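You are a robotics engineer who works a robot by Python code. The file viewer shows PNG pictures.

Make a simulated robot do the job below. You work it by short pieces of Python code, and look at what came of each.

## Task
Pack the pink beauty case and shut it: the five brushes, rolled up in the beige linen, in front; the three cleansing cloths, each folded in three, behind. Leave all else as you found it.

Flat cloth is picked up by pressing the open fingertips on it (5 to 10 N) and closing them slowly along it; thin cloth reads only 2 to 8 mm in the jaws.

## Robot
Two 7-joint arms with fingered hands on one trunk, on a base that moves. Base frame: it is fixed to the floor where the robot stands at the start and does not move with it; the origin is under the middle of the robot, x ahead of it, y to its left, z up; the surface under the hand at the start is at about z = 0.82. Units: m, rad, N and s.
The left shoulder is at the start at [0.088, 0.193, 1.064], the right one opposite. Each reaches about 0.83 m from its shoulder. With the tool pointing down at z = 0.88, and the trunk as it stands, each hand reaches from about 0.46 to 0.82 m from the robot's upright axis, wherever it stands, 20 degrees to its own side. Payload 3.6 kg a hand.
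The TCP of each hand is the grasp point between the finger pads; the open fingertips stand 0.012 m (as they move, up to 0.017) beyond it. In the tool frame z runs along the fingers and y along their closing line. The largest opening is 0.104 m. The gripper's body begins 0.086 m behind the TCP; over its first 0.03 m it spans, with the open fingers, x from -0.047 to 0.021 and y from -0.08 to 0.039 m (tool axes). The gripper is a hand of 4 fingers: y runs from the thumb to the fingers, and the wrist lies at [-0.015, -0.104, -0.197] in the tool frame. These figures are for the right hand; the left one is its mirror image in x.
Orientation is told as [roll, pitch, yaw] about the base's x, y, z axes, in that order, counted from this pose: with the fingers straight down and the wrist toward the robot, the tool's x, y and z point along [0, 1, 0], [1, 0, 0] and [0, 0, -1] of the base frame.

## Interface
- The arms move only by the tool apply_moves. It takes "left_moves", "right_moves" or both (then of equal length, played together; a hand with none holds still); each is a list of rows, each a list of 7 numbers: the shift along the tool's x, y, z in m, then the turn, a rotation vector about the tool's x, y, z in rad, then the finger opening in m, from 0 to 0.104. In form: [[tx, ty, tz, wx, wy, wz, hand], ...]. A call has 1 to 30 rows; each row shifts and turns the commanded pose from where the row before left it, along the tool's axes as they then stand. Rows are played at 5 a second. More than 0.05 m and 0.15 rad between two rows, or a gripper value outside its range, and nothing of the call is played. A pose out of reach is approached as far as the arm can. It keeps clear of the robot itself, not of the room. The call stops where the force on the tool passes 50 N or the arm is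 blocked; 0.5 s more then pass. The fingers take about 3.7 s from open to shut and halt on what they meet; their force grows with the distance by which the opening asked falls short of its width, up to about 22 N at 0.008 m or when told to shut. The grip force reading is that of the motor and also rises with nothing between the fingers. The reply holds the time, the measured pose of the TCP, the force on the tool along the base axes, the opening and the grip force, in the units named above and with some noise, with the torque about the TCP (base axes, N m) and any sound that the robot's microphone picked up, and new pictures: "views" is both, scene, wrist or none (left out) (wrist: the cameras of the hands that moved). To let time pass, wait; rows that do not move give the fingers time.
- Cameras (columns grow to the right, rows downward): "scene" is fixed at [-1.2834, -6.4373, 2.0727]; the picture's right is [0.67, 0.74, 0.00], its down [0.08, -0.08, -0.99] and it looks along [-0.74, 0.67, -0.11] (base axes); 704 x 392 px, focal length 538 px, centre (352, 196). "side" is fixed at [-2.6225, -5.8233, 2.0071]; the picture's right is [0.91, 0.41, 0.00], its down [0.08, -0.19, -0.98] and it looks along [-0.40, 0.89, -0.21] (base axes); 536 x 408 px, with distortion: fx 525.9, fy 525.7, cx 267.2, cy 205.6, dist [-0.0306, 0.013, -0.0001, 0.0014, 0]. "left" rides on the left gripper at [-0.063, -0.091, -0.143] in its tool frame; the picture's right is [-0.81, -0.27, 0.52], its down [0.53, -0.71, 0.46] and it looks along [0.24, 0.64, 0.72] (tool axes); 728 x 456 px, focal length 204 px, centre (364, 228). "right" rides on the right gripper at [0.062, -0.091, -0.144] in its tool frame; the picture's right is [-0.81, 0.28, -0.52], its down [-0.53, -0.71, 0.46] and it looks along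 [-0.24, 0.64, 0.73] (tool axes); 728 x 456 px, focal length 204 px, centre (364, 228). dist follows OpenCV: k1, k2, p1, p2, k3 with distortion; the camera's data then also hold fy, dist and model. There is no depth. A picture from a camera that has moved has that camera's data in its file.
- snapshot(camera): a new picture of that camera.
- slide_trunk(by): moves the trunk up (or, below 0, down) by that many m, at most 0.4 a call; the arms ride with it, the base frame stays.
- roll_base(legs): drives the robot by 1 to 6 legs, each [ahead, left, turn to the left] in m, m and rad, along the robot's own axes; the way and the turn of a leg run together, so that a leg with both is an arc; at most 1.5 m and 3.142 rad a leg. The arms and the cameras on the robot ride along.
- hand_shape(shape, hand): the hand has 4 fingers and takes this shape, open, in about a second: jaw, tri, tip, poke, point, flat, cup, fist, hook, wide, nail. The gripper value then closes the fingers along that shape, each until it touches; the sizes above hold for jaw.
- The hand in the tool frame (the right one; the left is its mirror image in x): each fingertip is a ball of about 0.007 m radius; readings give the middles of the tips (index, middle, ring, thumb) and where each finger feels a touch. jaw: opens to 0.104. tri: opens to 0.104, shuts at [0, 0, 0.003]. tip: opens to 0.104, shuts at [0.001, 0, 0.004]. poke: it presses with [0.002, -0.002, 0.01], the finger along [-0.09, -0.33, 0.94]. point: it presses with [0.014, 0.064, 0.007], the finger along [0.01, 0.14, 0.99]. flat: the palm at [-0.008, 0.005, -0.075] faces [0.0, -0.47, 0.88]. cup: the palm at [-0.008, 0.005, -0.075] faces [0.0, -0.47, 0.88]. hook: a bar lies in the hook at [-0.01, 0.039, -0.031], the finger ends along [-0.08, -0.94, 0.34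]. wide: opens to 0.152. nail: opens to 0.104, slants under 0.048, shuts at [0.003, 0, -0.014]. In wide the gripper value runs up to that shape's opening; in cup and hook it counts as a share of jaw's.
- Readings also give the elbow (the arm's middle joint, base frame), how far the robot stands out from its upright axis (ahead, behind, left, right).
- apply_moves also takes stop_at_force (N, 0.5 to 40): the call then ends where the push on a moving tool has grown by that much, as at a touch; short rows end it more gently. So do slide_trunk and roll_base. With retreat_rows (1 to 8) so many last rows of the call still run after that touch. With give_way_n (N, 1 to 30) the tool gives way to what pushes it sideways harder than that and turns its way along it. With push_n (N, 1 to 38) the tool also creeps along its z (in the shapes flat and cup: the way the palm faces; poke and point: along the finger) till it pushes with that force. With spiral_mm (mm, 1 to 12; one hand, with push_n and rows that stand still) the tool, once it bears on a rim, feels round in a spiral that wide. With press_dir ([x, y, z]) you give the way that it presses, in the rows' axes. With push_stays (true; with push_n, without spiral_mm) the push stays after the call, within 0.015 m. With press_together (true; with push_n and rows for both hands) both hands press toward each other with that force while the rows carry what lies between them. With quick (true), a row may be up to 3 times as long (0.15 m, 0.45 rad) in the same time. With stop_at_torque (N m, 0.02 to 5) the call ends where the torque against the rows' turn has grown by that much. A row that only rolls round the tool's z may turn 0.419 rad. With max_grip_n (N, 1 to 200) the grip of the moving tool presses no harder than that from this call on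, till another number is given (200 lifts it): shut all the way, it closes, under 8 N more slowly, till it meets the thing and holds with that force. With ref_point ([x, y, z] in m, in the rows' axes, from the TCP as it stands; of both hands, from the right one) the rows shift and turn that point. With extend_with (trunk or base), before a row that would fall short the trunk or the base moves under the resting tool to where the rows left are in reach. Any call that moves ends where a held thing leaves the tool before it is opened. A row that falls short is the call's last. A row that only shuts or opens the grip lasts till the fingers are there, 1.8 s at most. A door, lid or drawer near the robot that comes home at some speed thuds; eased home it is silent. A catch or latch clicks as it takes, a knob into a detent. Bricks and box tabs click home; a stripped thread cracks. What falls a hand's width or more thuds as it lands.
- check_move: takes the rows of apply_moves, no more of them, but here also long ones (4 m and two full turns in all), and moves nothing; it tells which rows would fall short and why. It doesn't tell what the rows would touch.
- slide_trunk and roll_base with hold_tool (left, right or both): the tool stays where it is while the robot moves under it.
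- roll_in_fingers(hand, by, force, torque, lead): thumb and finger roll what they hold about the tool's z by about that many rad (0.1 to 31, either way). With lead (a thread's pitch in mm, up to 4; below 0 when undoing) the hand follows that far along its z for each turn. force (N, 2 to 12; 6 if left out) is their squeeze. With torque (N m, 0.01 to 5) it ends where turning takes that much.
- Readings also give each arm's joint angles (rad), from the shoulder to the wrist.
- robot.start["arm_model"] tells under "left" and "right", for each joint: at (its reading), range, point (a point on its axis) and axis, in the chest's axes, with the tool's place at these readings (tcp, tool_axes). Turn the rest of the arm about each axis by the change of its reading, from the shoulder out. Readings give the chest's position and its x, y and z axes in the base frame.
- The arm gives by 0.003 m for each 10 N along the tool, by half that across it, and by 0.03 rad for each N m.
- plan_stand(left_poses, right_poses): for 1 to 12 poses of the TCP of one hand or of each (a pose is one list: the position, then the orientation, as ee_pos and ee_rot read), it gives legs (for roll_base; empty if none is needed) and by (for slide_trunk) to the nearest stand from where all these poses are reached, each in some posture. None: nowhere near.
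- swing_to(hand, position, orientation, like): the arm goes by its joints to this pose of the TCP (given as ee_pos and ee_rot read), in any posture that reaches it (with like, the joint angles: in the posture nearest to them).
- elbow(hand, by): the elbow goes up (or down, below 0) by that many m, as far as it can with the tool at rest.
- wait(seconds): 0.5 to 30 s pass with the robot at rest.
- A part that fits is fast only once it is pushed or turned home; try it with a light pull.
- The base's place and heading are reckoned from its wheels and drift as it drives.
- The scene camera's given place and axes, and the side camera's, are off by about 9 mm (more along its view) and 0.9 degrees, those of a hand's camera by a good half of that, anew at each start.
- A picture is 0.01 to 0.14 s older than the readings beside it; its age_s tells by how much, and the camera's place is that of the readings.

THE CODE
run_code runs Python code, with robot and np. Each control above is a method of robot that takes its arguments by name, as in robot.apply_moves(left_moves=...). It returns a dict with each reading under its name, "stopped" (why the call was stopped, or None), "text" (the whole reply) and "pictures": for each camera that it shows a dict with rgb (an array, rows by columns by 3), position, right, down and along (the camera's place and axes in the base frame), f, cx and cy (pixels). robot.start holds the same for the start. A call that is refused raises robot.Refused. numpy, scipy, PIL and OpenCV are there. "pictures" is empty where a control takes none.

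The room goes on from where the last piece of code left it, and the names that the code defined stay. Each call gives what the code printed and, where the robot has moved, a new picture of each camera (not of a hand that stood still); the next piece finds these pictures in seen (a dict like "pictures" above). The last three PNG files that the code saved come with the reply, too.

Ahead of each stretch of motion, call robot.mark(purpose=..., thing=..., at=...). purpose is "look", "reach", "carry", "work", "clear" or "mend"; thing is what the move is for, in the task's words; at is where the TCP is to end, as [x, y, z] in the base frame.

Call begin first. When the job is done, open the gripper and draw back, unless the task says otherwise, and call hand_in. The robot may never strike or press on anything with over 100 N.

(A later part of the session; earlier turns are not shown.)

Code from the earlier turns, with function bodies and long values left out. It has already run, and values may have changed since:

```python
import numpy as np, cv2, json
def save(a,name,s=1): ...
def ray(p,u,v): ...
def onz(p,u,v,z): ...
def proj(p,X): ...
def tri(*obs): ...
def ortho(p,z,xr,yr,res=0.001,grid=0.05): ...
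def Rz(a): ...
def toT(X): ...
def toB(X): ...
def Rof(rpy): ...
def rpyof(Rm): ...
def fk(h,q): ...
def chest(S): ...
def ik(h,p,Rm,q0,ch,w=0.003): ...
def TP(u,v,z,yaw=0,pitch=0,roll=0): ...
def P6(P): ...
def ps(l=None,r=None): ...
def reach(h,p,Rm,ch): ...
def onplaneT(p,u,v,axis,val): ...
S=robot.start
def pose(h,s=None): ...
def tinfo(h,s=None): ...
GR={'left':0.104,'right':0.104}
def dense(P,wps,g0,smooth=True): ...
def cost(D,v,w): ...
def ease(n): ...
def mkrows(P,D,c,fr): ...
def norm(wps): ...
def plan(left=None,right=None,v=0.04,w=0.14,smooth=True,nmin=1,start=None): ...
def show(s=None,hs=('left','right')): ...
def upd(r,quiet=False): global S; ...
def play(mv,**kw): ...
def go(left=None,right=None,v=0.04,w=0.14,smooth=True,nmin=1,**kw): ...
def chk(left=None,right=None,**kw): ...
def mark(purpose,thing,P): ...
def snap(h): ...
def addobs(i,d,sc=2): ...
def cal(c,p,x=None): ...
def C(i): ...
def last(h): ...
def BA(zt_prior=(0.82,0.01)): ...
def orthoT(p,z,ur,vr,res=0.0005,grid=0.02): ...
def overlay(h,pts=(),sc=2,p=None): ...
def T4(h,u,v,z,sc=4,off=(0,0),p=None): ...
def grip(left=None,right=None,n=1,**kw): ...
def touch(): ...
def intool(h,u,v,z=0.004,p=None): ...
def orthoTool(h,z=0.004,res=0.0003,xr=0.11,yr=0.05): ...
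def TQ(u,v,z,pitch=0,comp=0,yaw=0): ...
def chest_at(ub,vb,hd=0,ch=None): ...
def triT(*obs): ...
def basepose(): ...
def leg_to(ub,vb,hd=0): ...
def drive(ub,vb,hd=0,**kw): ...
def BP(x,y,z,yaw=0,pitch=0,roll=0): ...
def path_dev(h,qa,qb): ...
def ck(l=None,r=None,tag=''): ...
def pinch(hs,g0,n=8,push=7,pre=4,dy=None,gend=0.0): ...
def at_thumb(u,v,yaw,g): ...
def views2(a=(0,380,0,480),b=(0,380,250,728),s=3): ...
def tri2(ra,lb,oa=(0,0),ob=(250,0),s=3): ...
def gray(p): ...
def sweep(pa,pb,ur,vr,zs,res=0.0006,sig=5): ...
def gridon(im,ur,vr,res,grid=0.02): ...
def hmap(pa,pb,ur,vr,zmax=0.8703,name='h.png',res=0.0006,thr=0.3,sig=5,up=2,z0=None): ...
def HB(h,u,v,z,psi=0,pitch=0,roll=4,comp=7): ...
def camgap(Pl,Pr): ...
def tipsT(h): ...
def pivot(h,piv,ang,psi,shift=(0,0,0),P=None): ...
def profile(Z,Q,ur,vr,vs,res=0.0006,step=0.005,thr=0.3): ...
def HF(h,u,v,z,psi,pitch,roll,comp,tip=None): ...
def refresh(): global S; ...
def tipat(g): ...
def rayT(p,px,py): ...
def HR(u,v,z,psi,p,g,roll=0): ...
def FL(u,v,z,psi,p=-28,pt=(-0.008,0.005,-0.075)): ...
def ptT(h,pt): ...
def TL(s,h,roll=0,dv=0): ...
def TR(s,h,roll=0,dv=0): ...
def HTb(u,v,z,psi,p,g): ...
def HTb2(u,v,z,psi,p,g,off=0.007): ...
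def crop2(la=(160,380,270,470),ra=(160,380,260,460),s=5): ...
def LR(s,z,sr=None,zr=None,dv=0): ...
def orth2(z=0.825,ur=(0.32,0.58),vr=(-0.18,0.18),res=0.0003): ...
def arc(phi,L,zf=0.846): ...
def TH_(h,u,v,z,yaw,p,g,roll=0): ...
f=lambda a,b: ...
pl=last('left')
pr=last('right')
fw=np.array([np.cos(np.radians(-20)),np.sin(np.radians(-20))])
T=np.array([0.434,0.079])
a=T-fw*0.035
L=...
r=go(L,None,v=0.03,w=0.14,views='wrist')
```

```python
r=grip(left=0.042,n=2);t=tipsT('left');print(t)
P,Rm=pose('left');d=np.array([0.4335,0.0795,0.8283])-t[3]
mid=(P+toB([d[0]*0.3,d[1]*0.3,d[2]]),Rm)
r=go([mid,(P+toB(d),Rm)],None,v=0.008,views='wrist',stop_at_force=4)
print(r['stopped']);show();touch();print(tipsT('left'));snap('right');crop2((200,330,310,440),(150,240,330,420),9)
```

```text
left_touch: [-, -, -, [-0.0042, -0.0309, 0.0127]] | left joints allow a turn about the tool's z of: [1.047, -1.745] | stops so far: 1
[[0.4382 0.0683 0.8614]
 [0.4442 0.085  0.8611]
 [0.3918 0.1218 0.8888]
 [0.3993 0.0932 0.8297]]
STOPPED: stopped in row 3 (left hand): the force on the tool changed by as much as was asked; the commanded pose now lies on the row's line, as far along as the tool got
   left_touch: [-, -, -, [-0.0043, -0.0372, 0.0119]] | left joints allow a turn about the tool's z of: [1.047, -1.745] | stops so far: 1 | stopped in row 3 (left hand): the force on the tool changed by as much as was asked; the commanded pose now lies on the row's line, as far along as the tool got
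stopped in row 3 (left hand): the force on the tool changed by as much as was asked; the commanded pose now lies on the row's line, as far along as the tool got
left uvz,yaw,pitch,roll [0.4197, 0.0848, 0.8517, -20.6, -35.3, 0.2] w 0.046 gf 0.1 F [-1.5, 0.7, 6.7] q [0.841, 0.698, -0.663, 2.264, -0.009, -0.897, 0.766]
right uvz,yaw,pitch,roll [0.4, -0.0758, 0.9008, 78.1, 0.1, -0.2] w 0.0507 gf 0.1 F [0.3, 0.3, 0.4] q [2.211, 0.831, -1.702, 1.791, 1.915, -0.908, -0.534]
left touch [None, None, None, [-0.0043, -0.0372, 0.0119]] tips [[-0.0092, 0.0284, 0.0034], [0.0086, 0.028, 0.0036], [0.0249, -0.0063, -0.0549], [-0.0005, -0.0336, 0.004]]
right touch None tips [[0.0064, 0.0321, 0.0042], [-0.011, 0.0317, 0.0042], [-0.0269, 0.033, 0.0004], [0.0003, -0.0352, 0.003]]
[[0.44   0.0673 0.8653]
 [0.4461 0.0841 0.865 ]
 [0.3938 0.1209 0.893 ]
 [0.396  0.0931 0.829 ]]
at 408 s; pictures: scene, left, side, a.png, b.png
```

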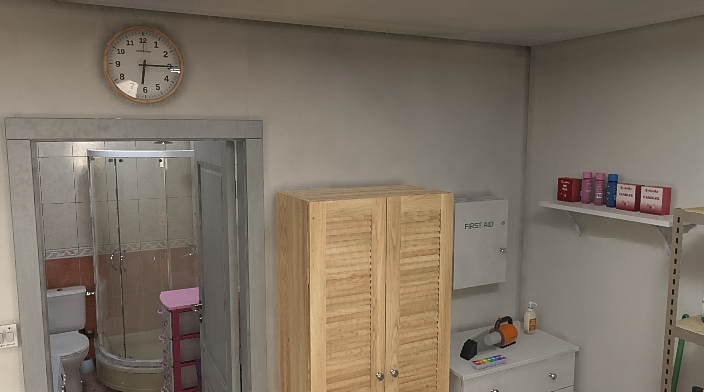

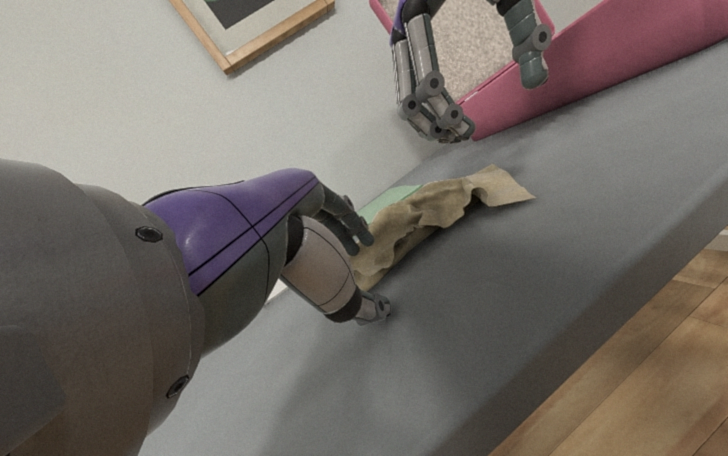

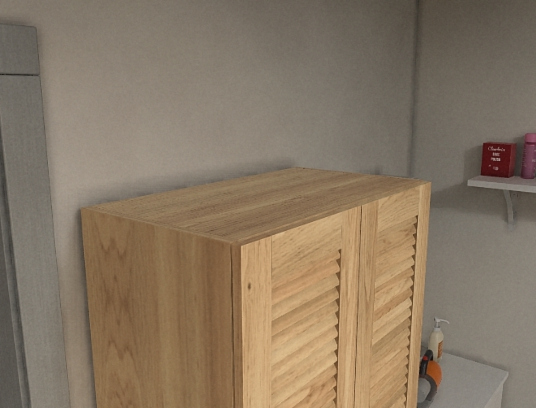

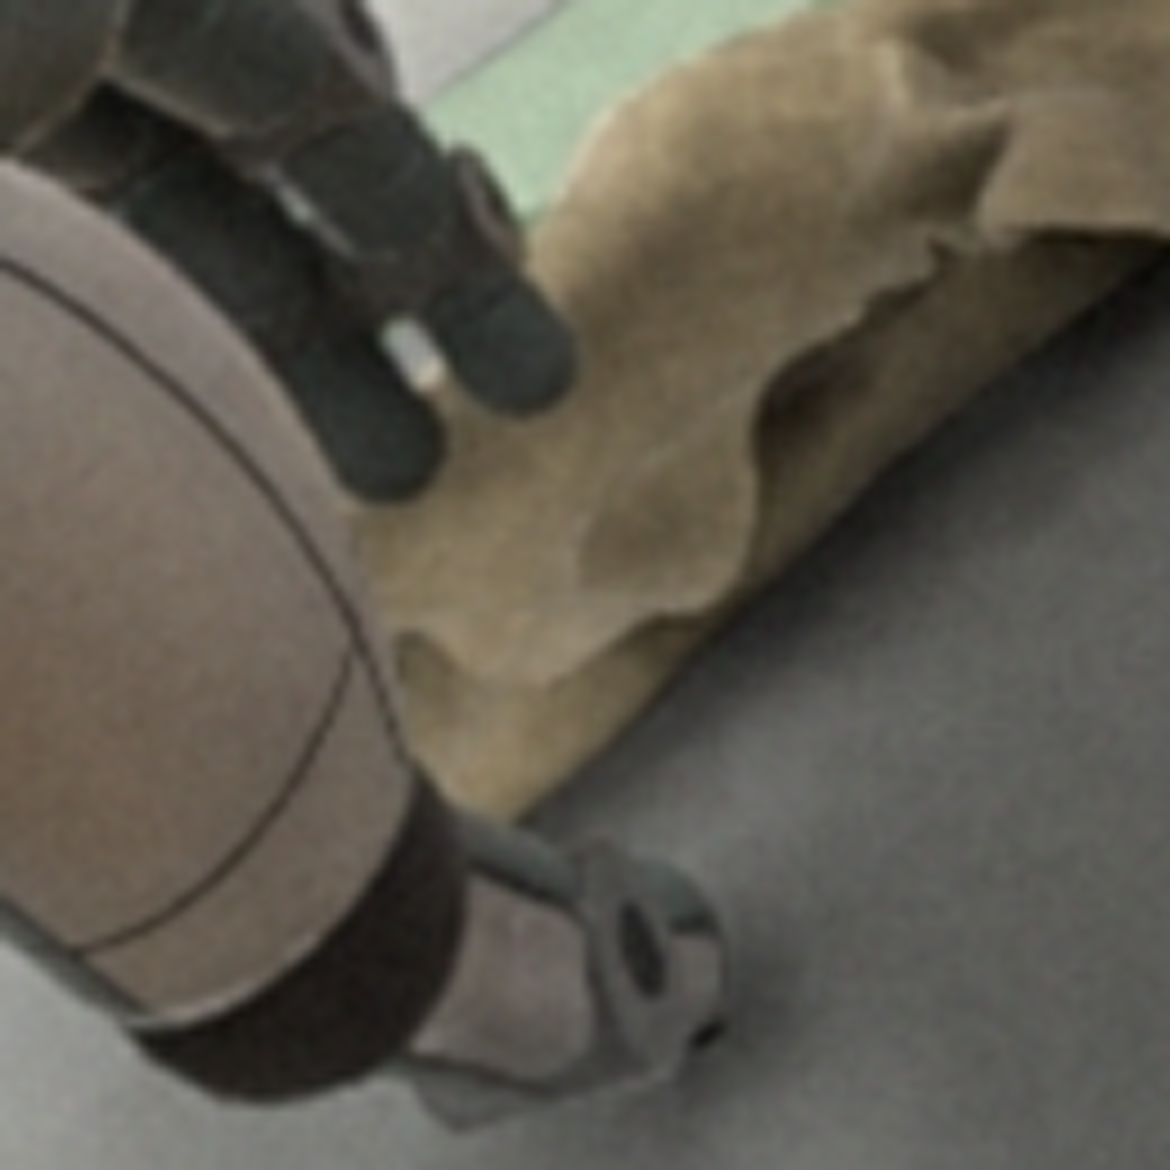

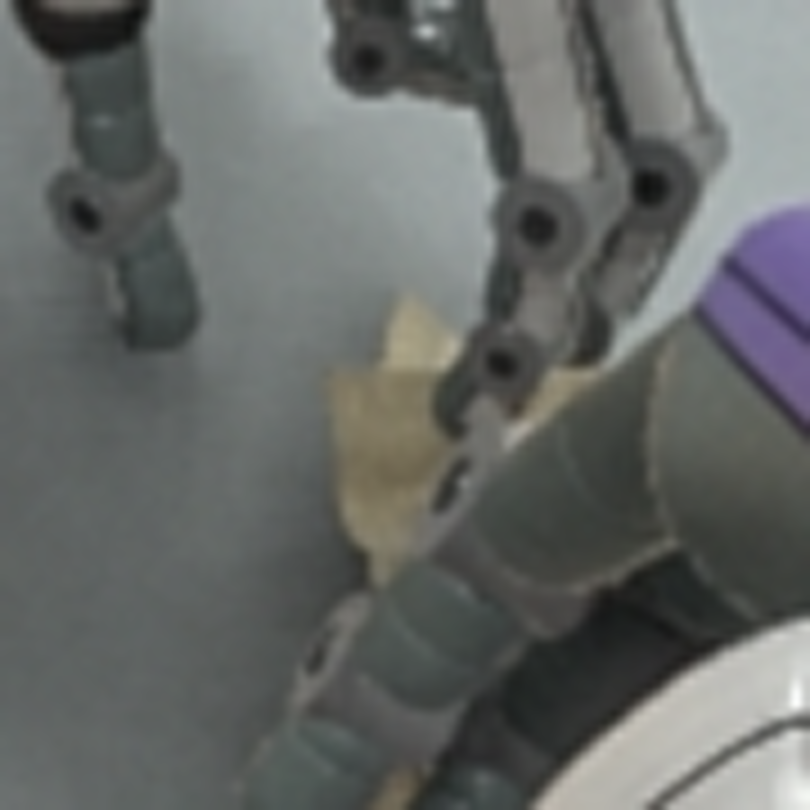

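```python
for b in [(690,615),(660,618),(720,600)]:
    print(tri2((327,368),b,oa=(330,150),ob=(310,200),s=9))
t=tipsT('left');P,Rm=pose('left');d=np.array([0.4325,0.080,0.8302])-t[3]
mid=(P+toB([d[0]*0.1,d[1]*0.1,d[2]+0.001]),Rm)
r=go([mid,(P+toB(d),Rm)],None,v=0.008,views='wrist')
print(r['stopped']);show();touch();print(tipsT('left'));snap('right');crop2((200,330,310,440),(150,240,330,420),9)
```

```text
(array([0.422 , 0.0715, 0.8434]), 0.0056)
(array([0.4231, 0.0733, 0.8434]), 0.0043)
(array([0.4206, 0.0689, 0.8444]), 0.0067)
   left joints allow a turn about the tool's z of: [1.047, -1.745] | stops so far: 1
None
left uvz,yaw,pitch,roll [0.4566, 0.0711, 0.85, -20.6, -35.3, 0.3] w 0.0425 gf 0.1 F [-0.6, 0.4, 0.0] q [0.942, 0.616, -0.693, 2.131, 0.026, -0.876, 0.721]
right uvz,yaw,pitch,roll [0.4005, -0.0758, 0.9006, 78.1, 0.1, -0.2] w 0.0507 gf 0.1 F [0.4, 0.3, 0.4] q [2.211, 0.831, -1.702, 1.791, 1.915, -0.908, -0.534]
left touch None tips [[-0.0092, 0.0284, 0.0034], [0.0086, 0.028, 0.0036], [0.0249, -0.0063, -0.0549], [-0.0002, -0.0287, 0.0027]]
right touch None tips [[0.0064, 0.0321, 0.0042], [-0.011, 0.0317, 0.0042], [-0.0269, 0.033, 0.0004], [0.0003, -0.0352, 0.003]]
[[0.477  0.0537 0.8636]
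 [0.483  0.0704 0.8633]
 [0.4307 0.1072 0.8913]
 [0.4361 0.0786 0.8312]]
at 410 s; pictures: scene, left, side, a.png, b.png
```

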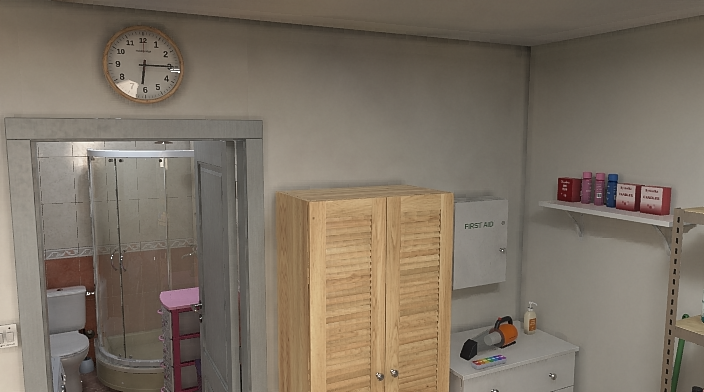

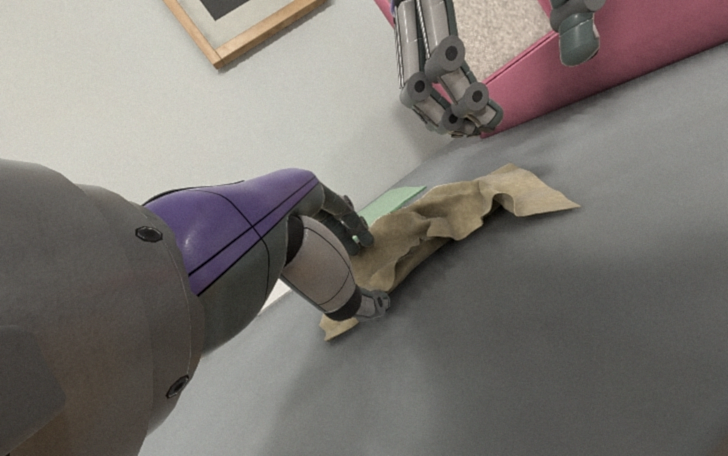

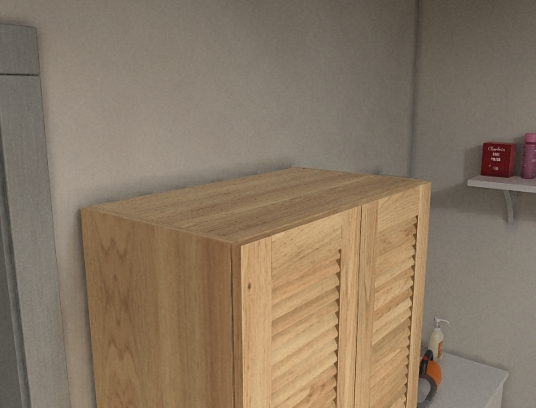

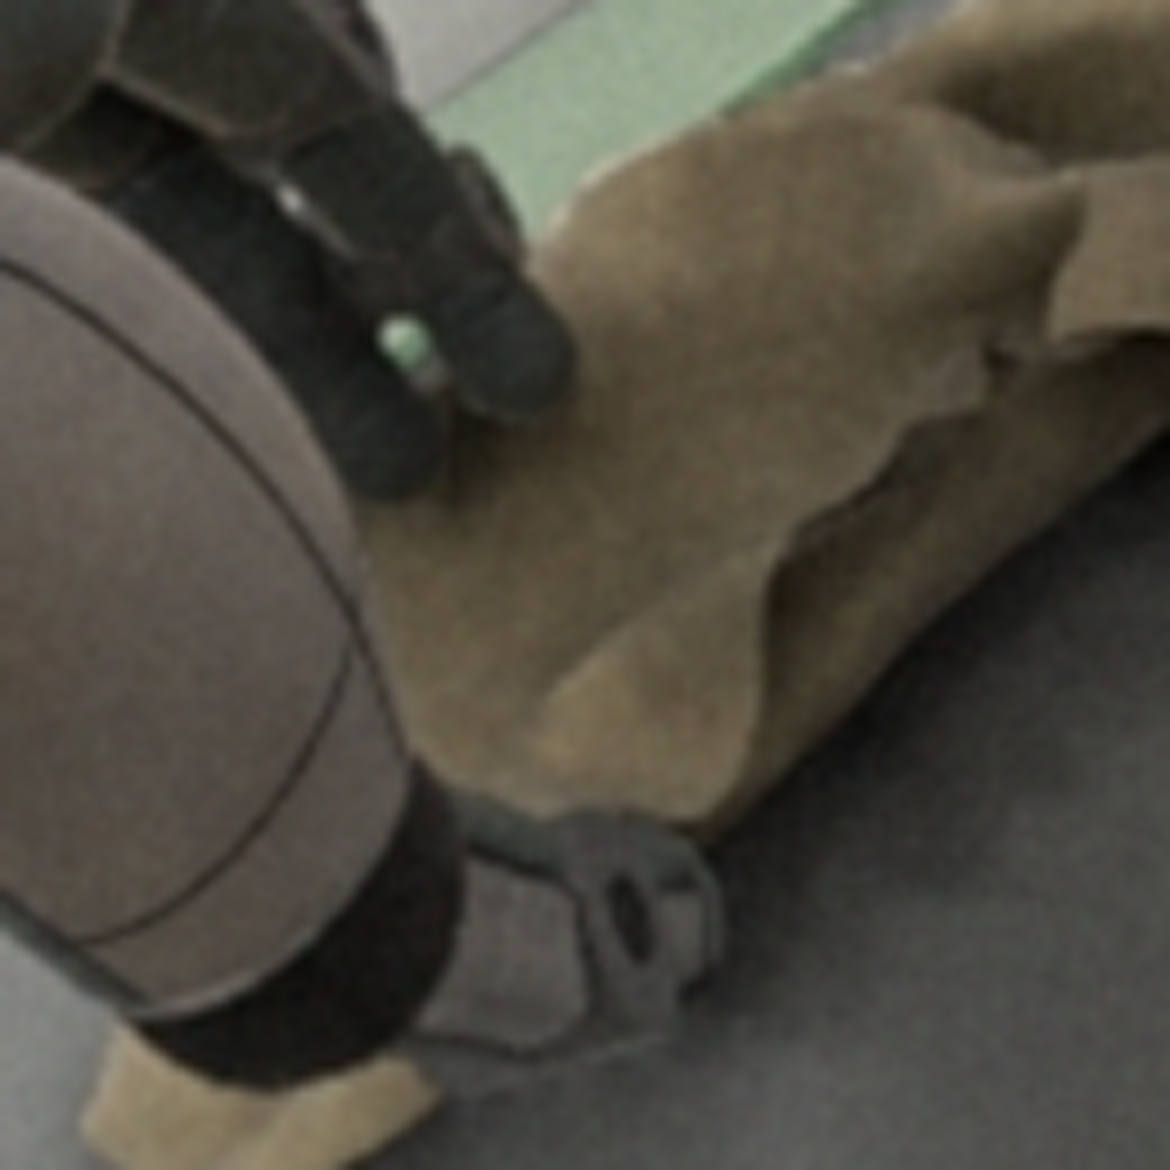

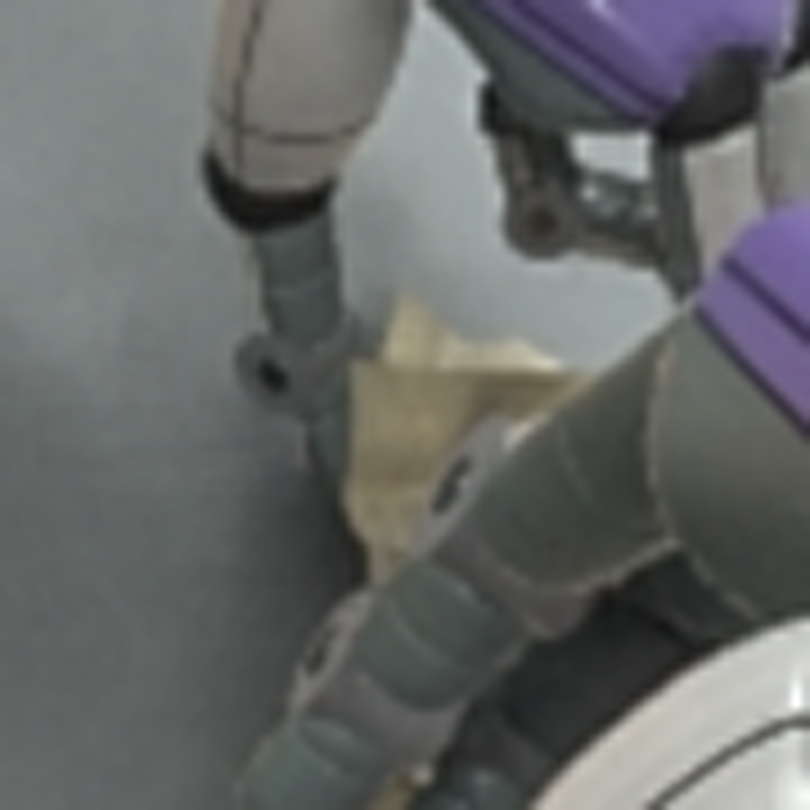

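```python
Pf=TH_('left',0.4385,0.0778,0.834,-20.5,-35,0.0)
mark('reach','beige linen',Pf[0])
r=go([Pf],None,v=0.008,nmin=14,max_grip_n=14)
r=grip(left=0.0,n=2);show();print(tipsT('left'))
L=[TP(0.432,0.088,0.852,-20,-25),TP(0.412,0.118,0.856,-22,-12)]
mark('mend','beige linen',L[-1])
r=go(L,None,v=0.012,w=0.1,views='wrist')
print(r['stopped']);show();snap('right');crop2((130,380,290,540),(130,400,260,440),4)
```

```text
left joints allow a turn about the tool's z of: [1.047, -1.745] | stops so far: 1
   left joints allow a turn about the tool's z of: [1.047, -1.745] | stops so far: 1
left uvz,yaw,pitch,roll [0.4435, 0.077, 0.8412, -20.6, -35.3, 0.3] w 0.0094 gf 14.2 F [-0.5, 0.3, -0.1] q [0.883, 0.641, -0.679, 2.162, -0.003, -0.857, 0.735]
right uvz,yaw,pitch,roll [0.4005, -0.0758, 0.9006, 78.1, 0.1, -0.2] w 0.0507 gf 0.1 F [0.5, 0.2, 0.3] q [2.211, 0.831, -1.702, 1.791, 1.915, -0.908, -0.534]
[[0.4506 0.0642 0.8454]
 [0.4542 0.0837 0.8438]
 [0.4143 0.1146 0.8931]
 [0.4406 0.0762 0.8395]]
   left joints allow a turn about the tool's z of: [3.84, -0.873] | stops so far: 1
None
left uvz,yaw,pitch,roll [0.4116, 0.1176, 0.8557, -22.1, -12.1, -0.6] w 0.0094 gf 13.9 F [-0.6, 0.3, 0.0] q [1.148, 0.773, -0.682, 2.213, 0.581, -1.276, 0.613]
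right uvz,yaw,pitch,roll [0.4004, -0.0757, 0.9006, 78.1, 0.1, -0.2] w 0.0507 gf 0.0 F [0.4, 0.3, 0.3] q [2.211, 0.831, -1.702, 1.791, 1.915, -0.908, -0.534]
at 416 s; pictures: scene, left, side, a.png, b.png
```

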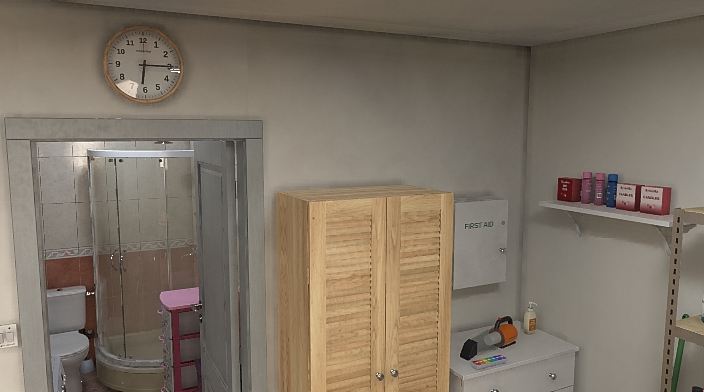

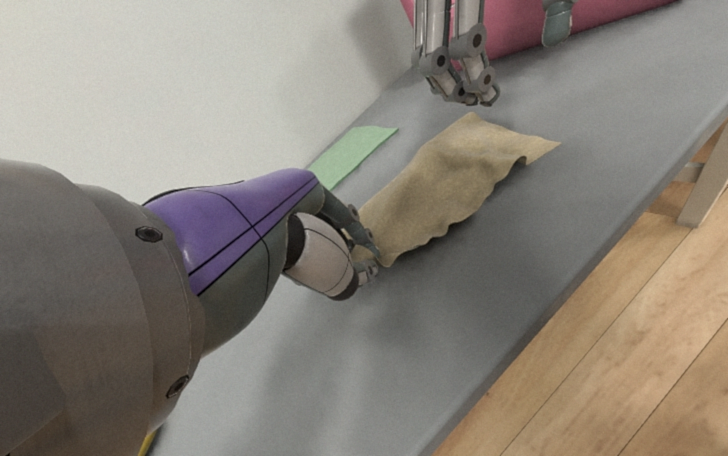

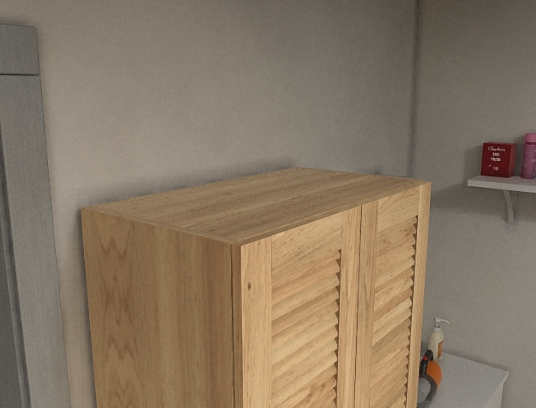

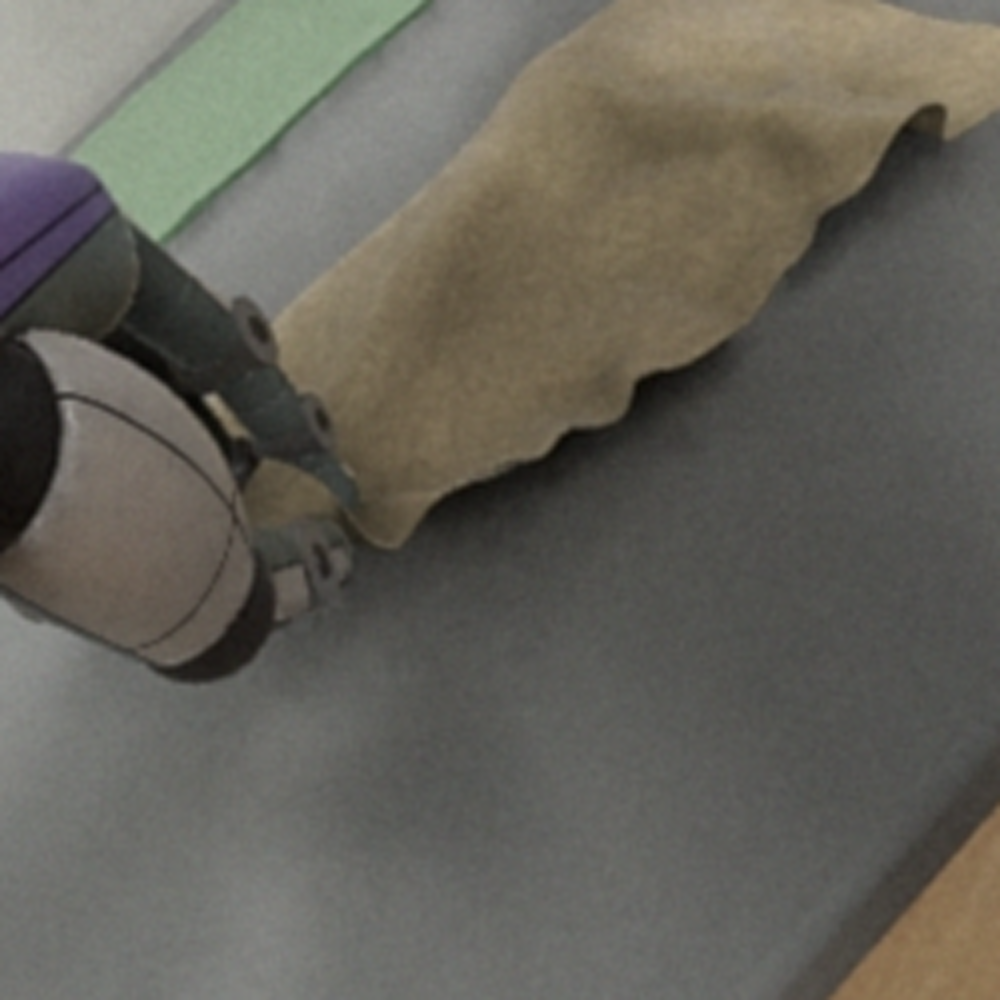

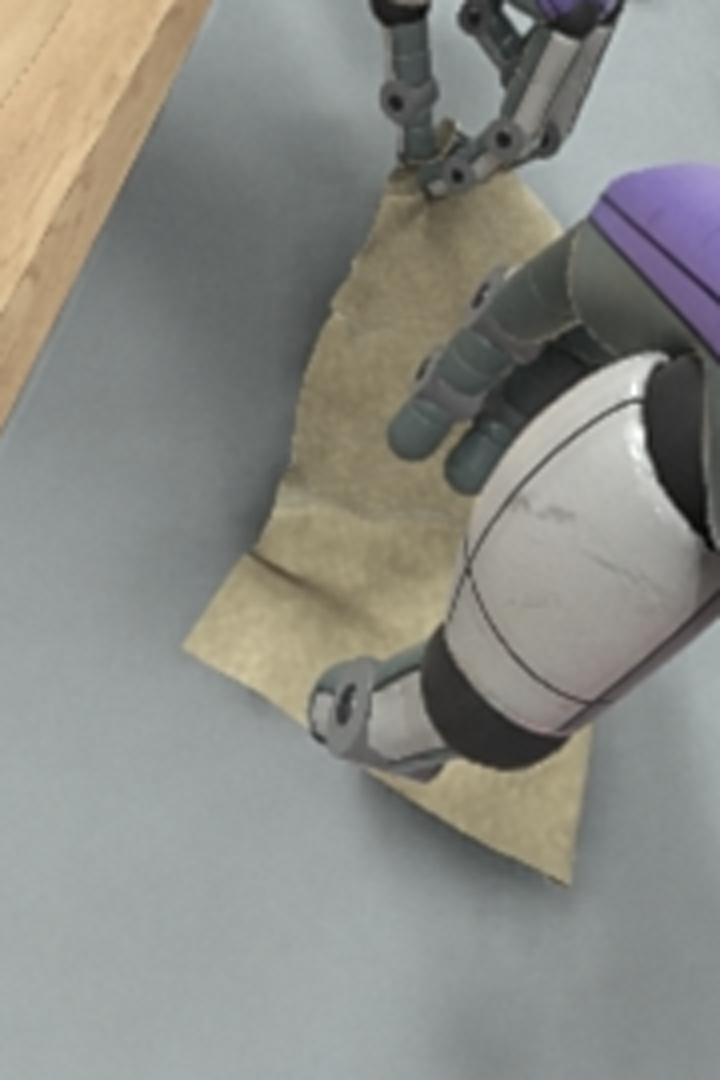

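```python
save(np.vstack([orthoT(last(h),0.823,(0.33,0.58),(-0.17,0.17),0.0004) for h in('left','right')]),'c.png',1)
```

```text
at 416 s; pictures: c.png
```

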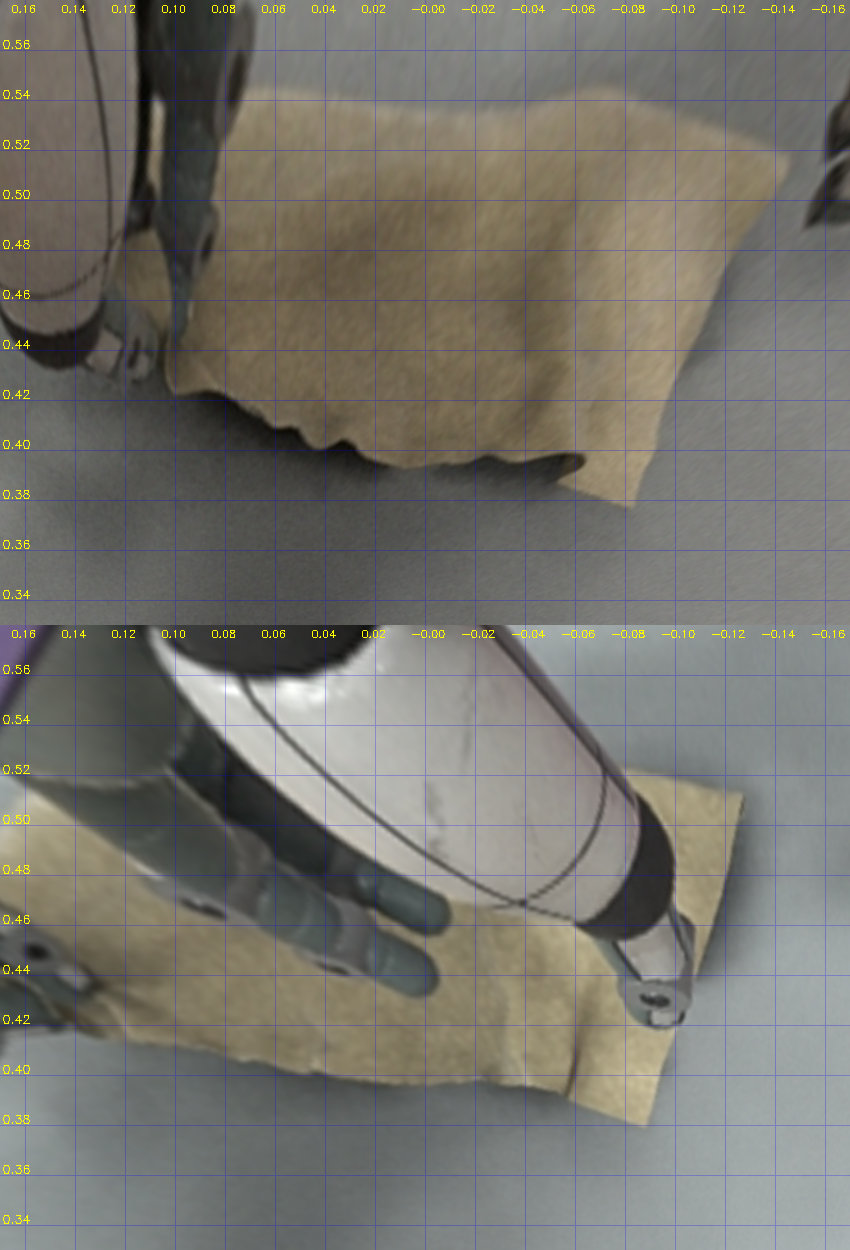

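```python
Rp=TP(0.405,-0.054,0.838,78,-1.2)
mark('reach','beige linen',Rp)
r=upd(robot.hand_shape(shape='tri',hand='right'));GR['right']=0.104
r=go(None,[(TP(0.404,-0.056,0.865,78,-1.2),0.036),(Rp,0.03)],nmin=14,v=0.012)
print(tipsT('right'),S['right_gripper_width'])
n=10
mv={'right_moves':[[0,0,0,0,0,0,0.03]]*4+[[0,0.006/n,0,0,0,0,float(x)] for x in np.linspace(0.03,0,n+1)[1:]]+[[0]*7]*2}
r=play(mv,push_n=6,views='wrist',max_grip_n=14)
print(r['stopped']);show();touch();snap('left');crop2((90,340,340,590),(180,400,280,460),4)
```

```text
stops so far: 1
   right joints allow a turn about the tool's z of: [3.142, -2.618] | stops so far: 1
[[ 0.4007 -0.0315  0.8348]
 [ 0.4181 -0.0352  0.8352]
 [ 0.4271 -0.0674  0.8941]
 [ 0.4013 -0.0742  0.8359]] 0.03
   right joints allow a turn about the tool's z of: [3.142, -2.618] | stops so far: 1
None
left uvz,yaw,pitch,roll [0.4117, 0.1176, 0.8559, -22.1, -12.1, -0.5] w 0.0094 gf 13.5 F [-0.7, 0.0, 0.0] q [1.148, 0.771, -0.682, 2.213, 0.579, -1.278, 0.613]
right uvz,yaw,pitch,roll [0.4063, -0.0471, 0.8308, 78.2, -1.2, -0.1] w 0.0051 gf 13.6 F [0.5, 0.7, 4.9] q [2.072, 0.742, -1.742, 1.723, 1.826, -0.763, -0.546]
left touch None tips [[-0.0095, 0.0115, 0.003], [0.0101, 0.0078, 0.0024], [0.0253, -0.0031, -0.0656], [-0.0017, -0.0029, 0.0]]
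right touch None tips [[0.0081, 0.007, 0.0031], [-0.0103, 0.0061, 0.0021], [-0.0251, -0.0049, -0.0646], [0.0006, -0.002, 0.0002]]
at 426 s; pictures: scene, right, side, a.png, b.png
```

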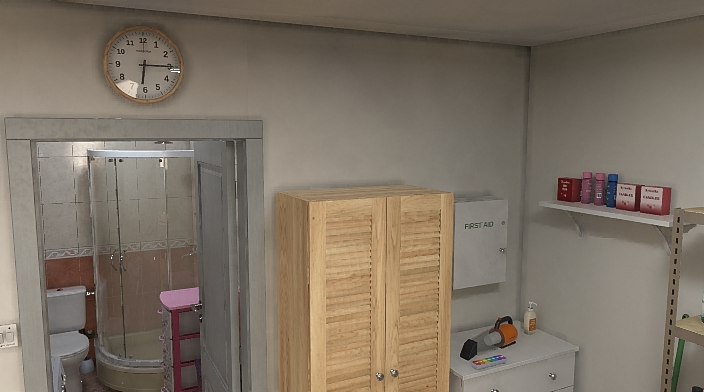

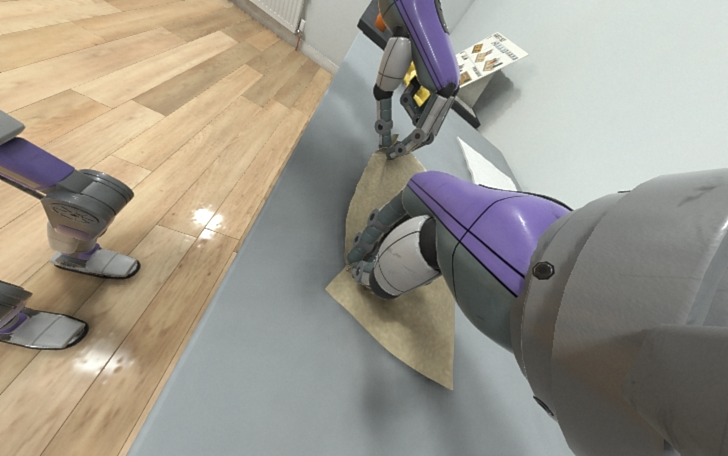

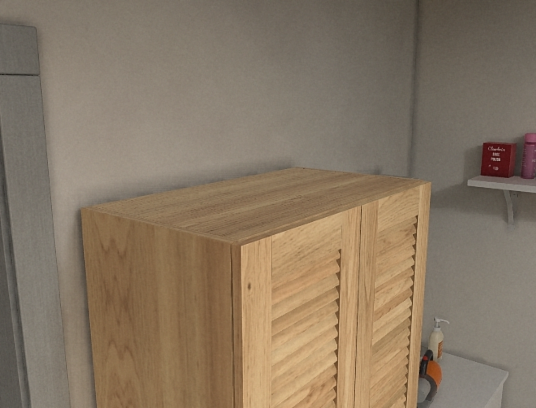

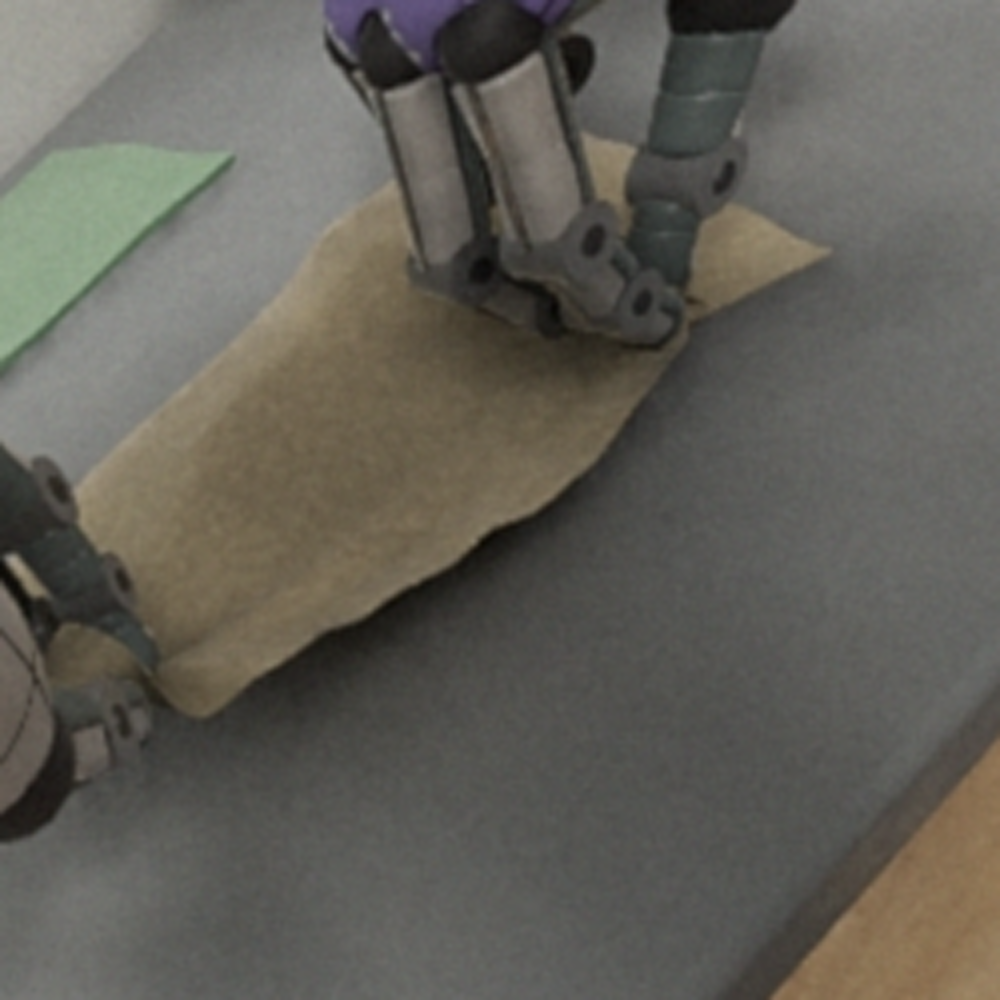

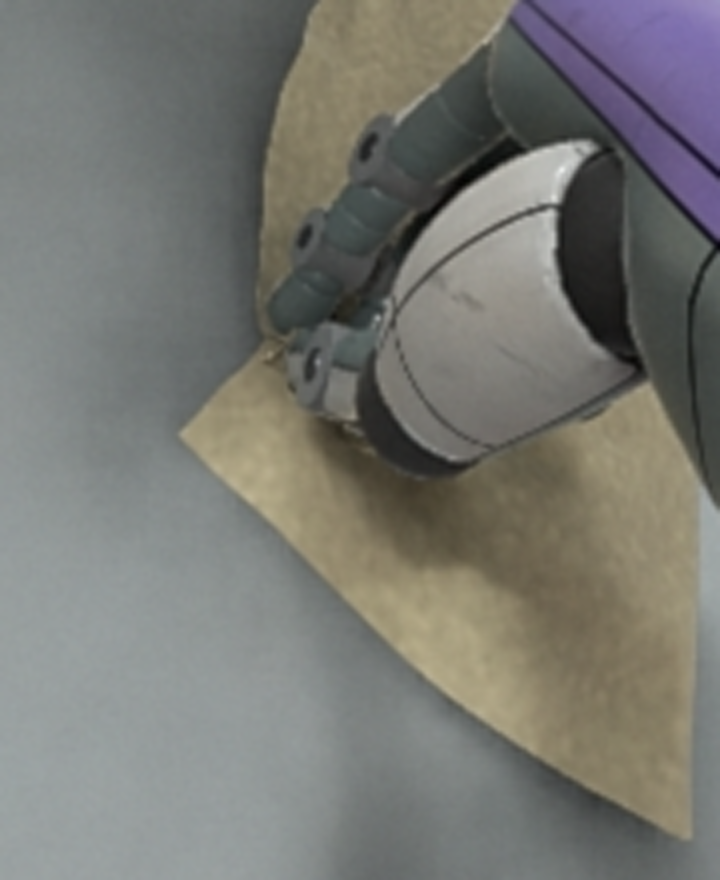

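```python
def LR2(u,z,ur=None,zr=None,vl=0.108,vr=-0.058,pl=0):
    return TP(u,vl,z,-22,pl),TP(u-0.004 if ur is None else ur,vr,z if zr is None else zr,78,-1.2)
W=[LR2(0.418,0.872,zr=0.862,vl=0.114,vr=-0.051,pl=-8),LR2(0.452,0.918),LR2(0.49,0.945)]
ck([w[0] for w in W],[w[1] for w in W],'up')
mark('work','beige linen',W[-1][1])
r=go([w[0] for w in W[:2]],[w[1] for w in W[:2]],v=0.014,views='wrist')
print(r['stopped']);show();crop2((130,380,290,540),(150,400,250,460),4)
```

```text
up | every row is in reach
   left joints allow a turn about the tool's z of: [3.142, -2.618] | right joints allow a turn about the tool's z of: [3.84, -2.094] | stops so far: 1
None
left uvz,yaw,pitch,roll [0.4521, 0.1083, 0.9177, -21.9, 0.2, 0.1] w 0.0094 gf 14.5 F [-0.8, -1.0, -0.2] q [1.504, 0.583, -0.712, 1.932, 0.82, -1.604, 0.511]
right uvz,yaw,pitch,roll [0.4481, -0.059, 0.9155, 78.1, -1.0, 0.0] w 0.0043 gf 13.8 F [0.1, 1.5, 0.1] q [2.176, 0.696, -1.627, 1.552, 1.979, -0.979, -0.635]
at 428 s; pictures: scene, right, left, side, a.png, b.png
```

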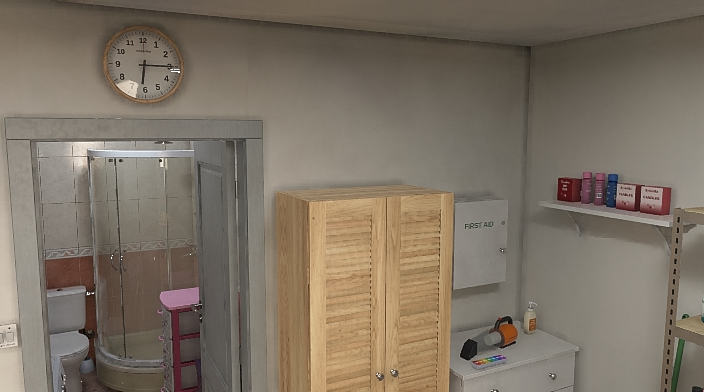

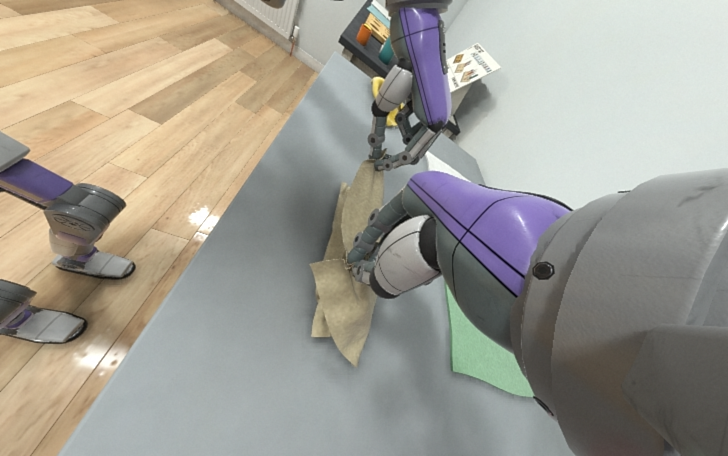

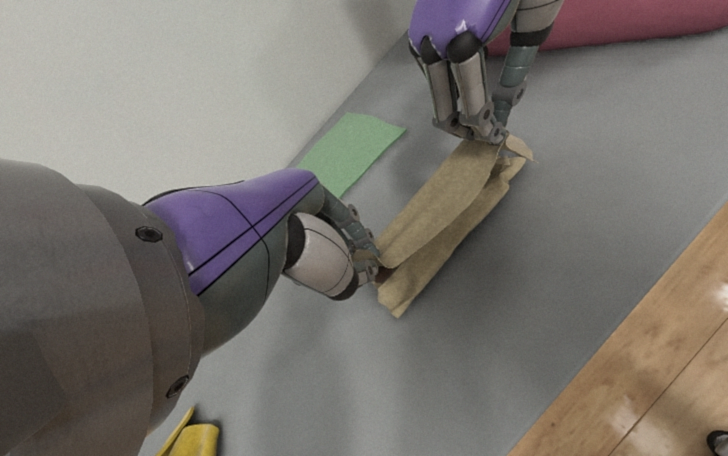

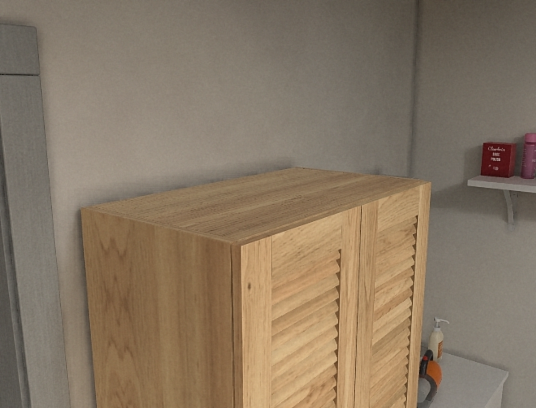

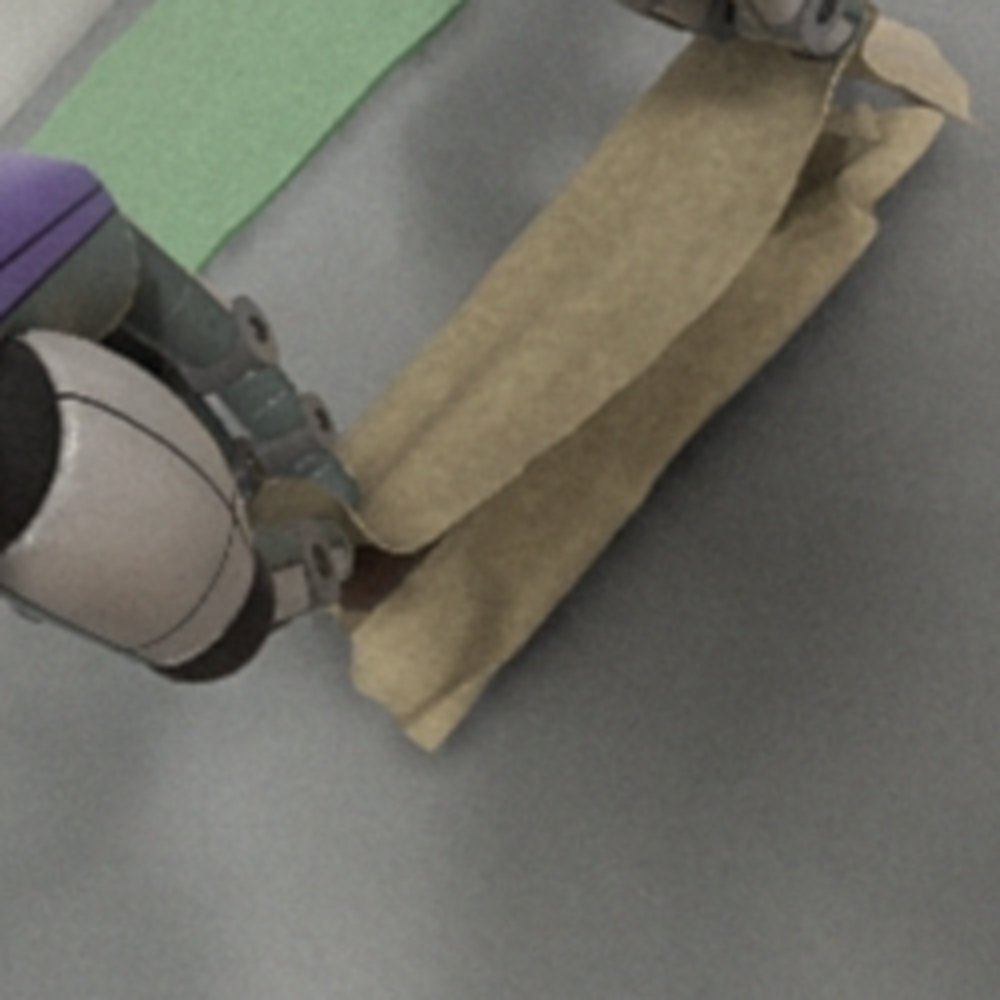

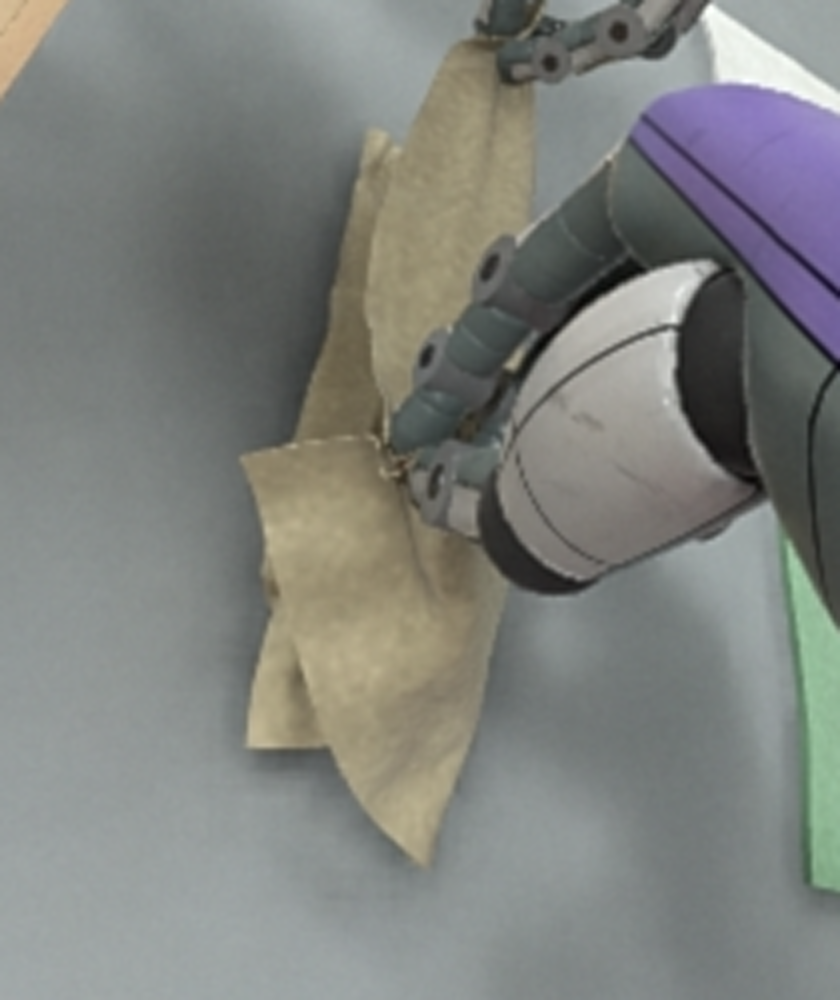

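```python
W=[LR2(0.475,0.937,vl=0.105,vr=-0.057),LR2(0.497,0.947,vl=0.105,vr=-0.057)]
mark('work','beige linen',W[-1][1])
r=go([w[0] for w in W],[w[1] for w in W],v=0.012,views='wrist')
print(r['stopped']);show();crop2((130,360,350,560),(170,390,260,430),5)
save(np.vstack([orthoT(last(h),0.83,(0.40,0.56),(-0.15,0.17),0.0003) for h in('left','right')]),'c.png',1)
```

```text
left joints allow a turn about the tool's z of: [1.745, -2.443] | right joints allow a turn about the tool's z of: [3.316, -0.873] | stops so far: 1
None
left uvz,yaw,pitch,roll [0.4968, 0.105, 0.9473, -21.9, 0.1, 0.2] w 0.0094 gf 13.8 F [-1.1, 0.1, -0.3] q [1.634, 0.499, -0.714, 1.723, 0.841, -1.6, 0.417]
right uvz,yaw,pitch,roll [0.4934, -0.0577, 0.947, 77.6, -1.5, -0.1] w 0.0043 gf 14.4 F [0.1, 0.3, 0.1] q [2.213, 0.581, -1.592, 1.297, 2.061, -1.086, -0.745]
at 430 s; pictures: scene, right, left, side, a.png, b.png, c.png
```

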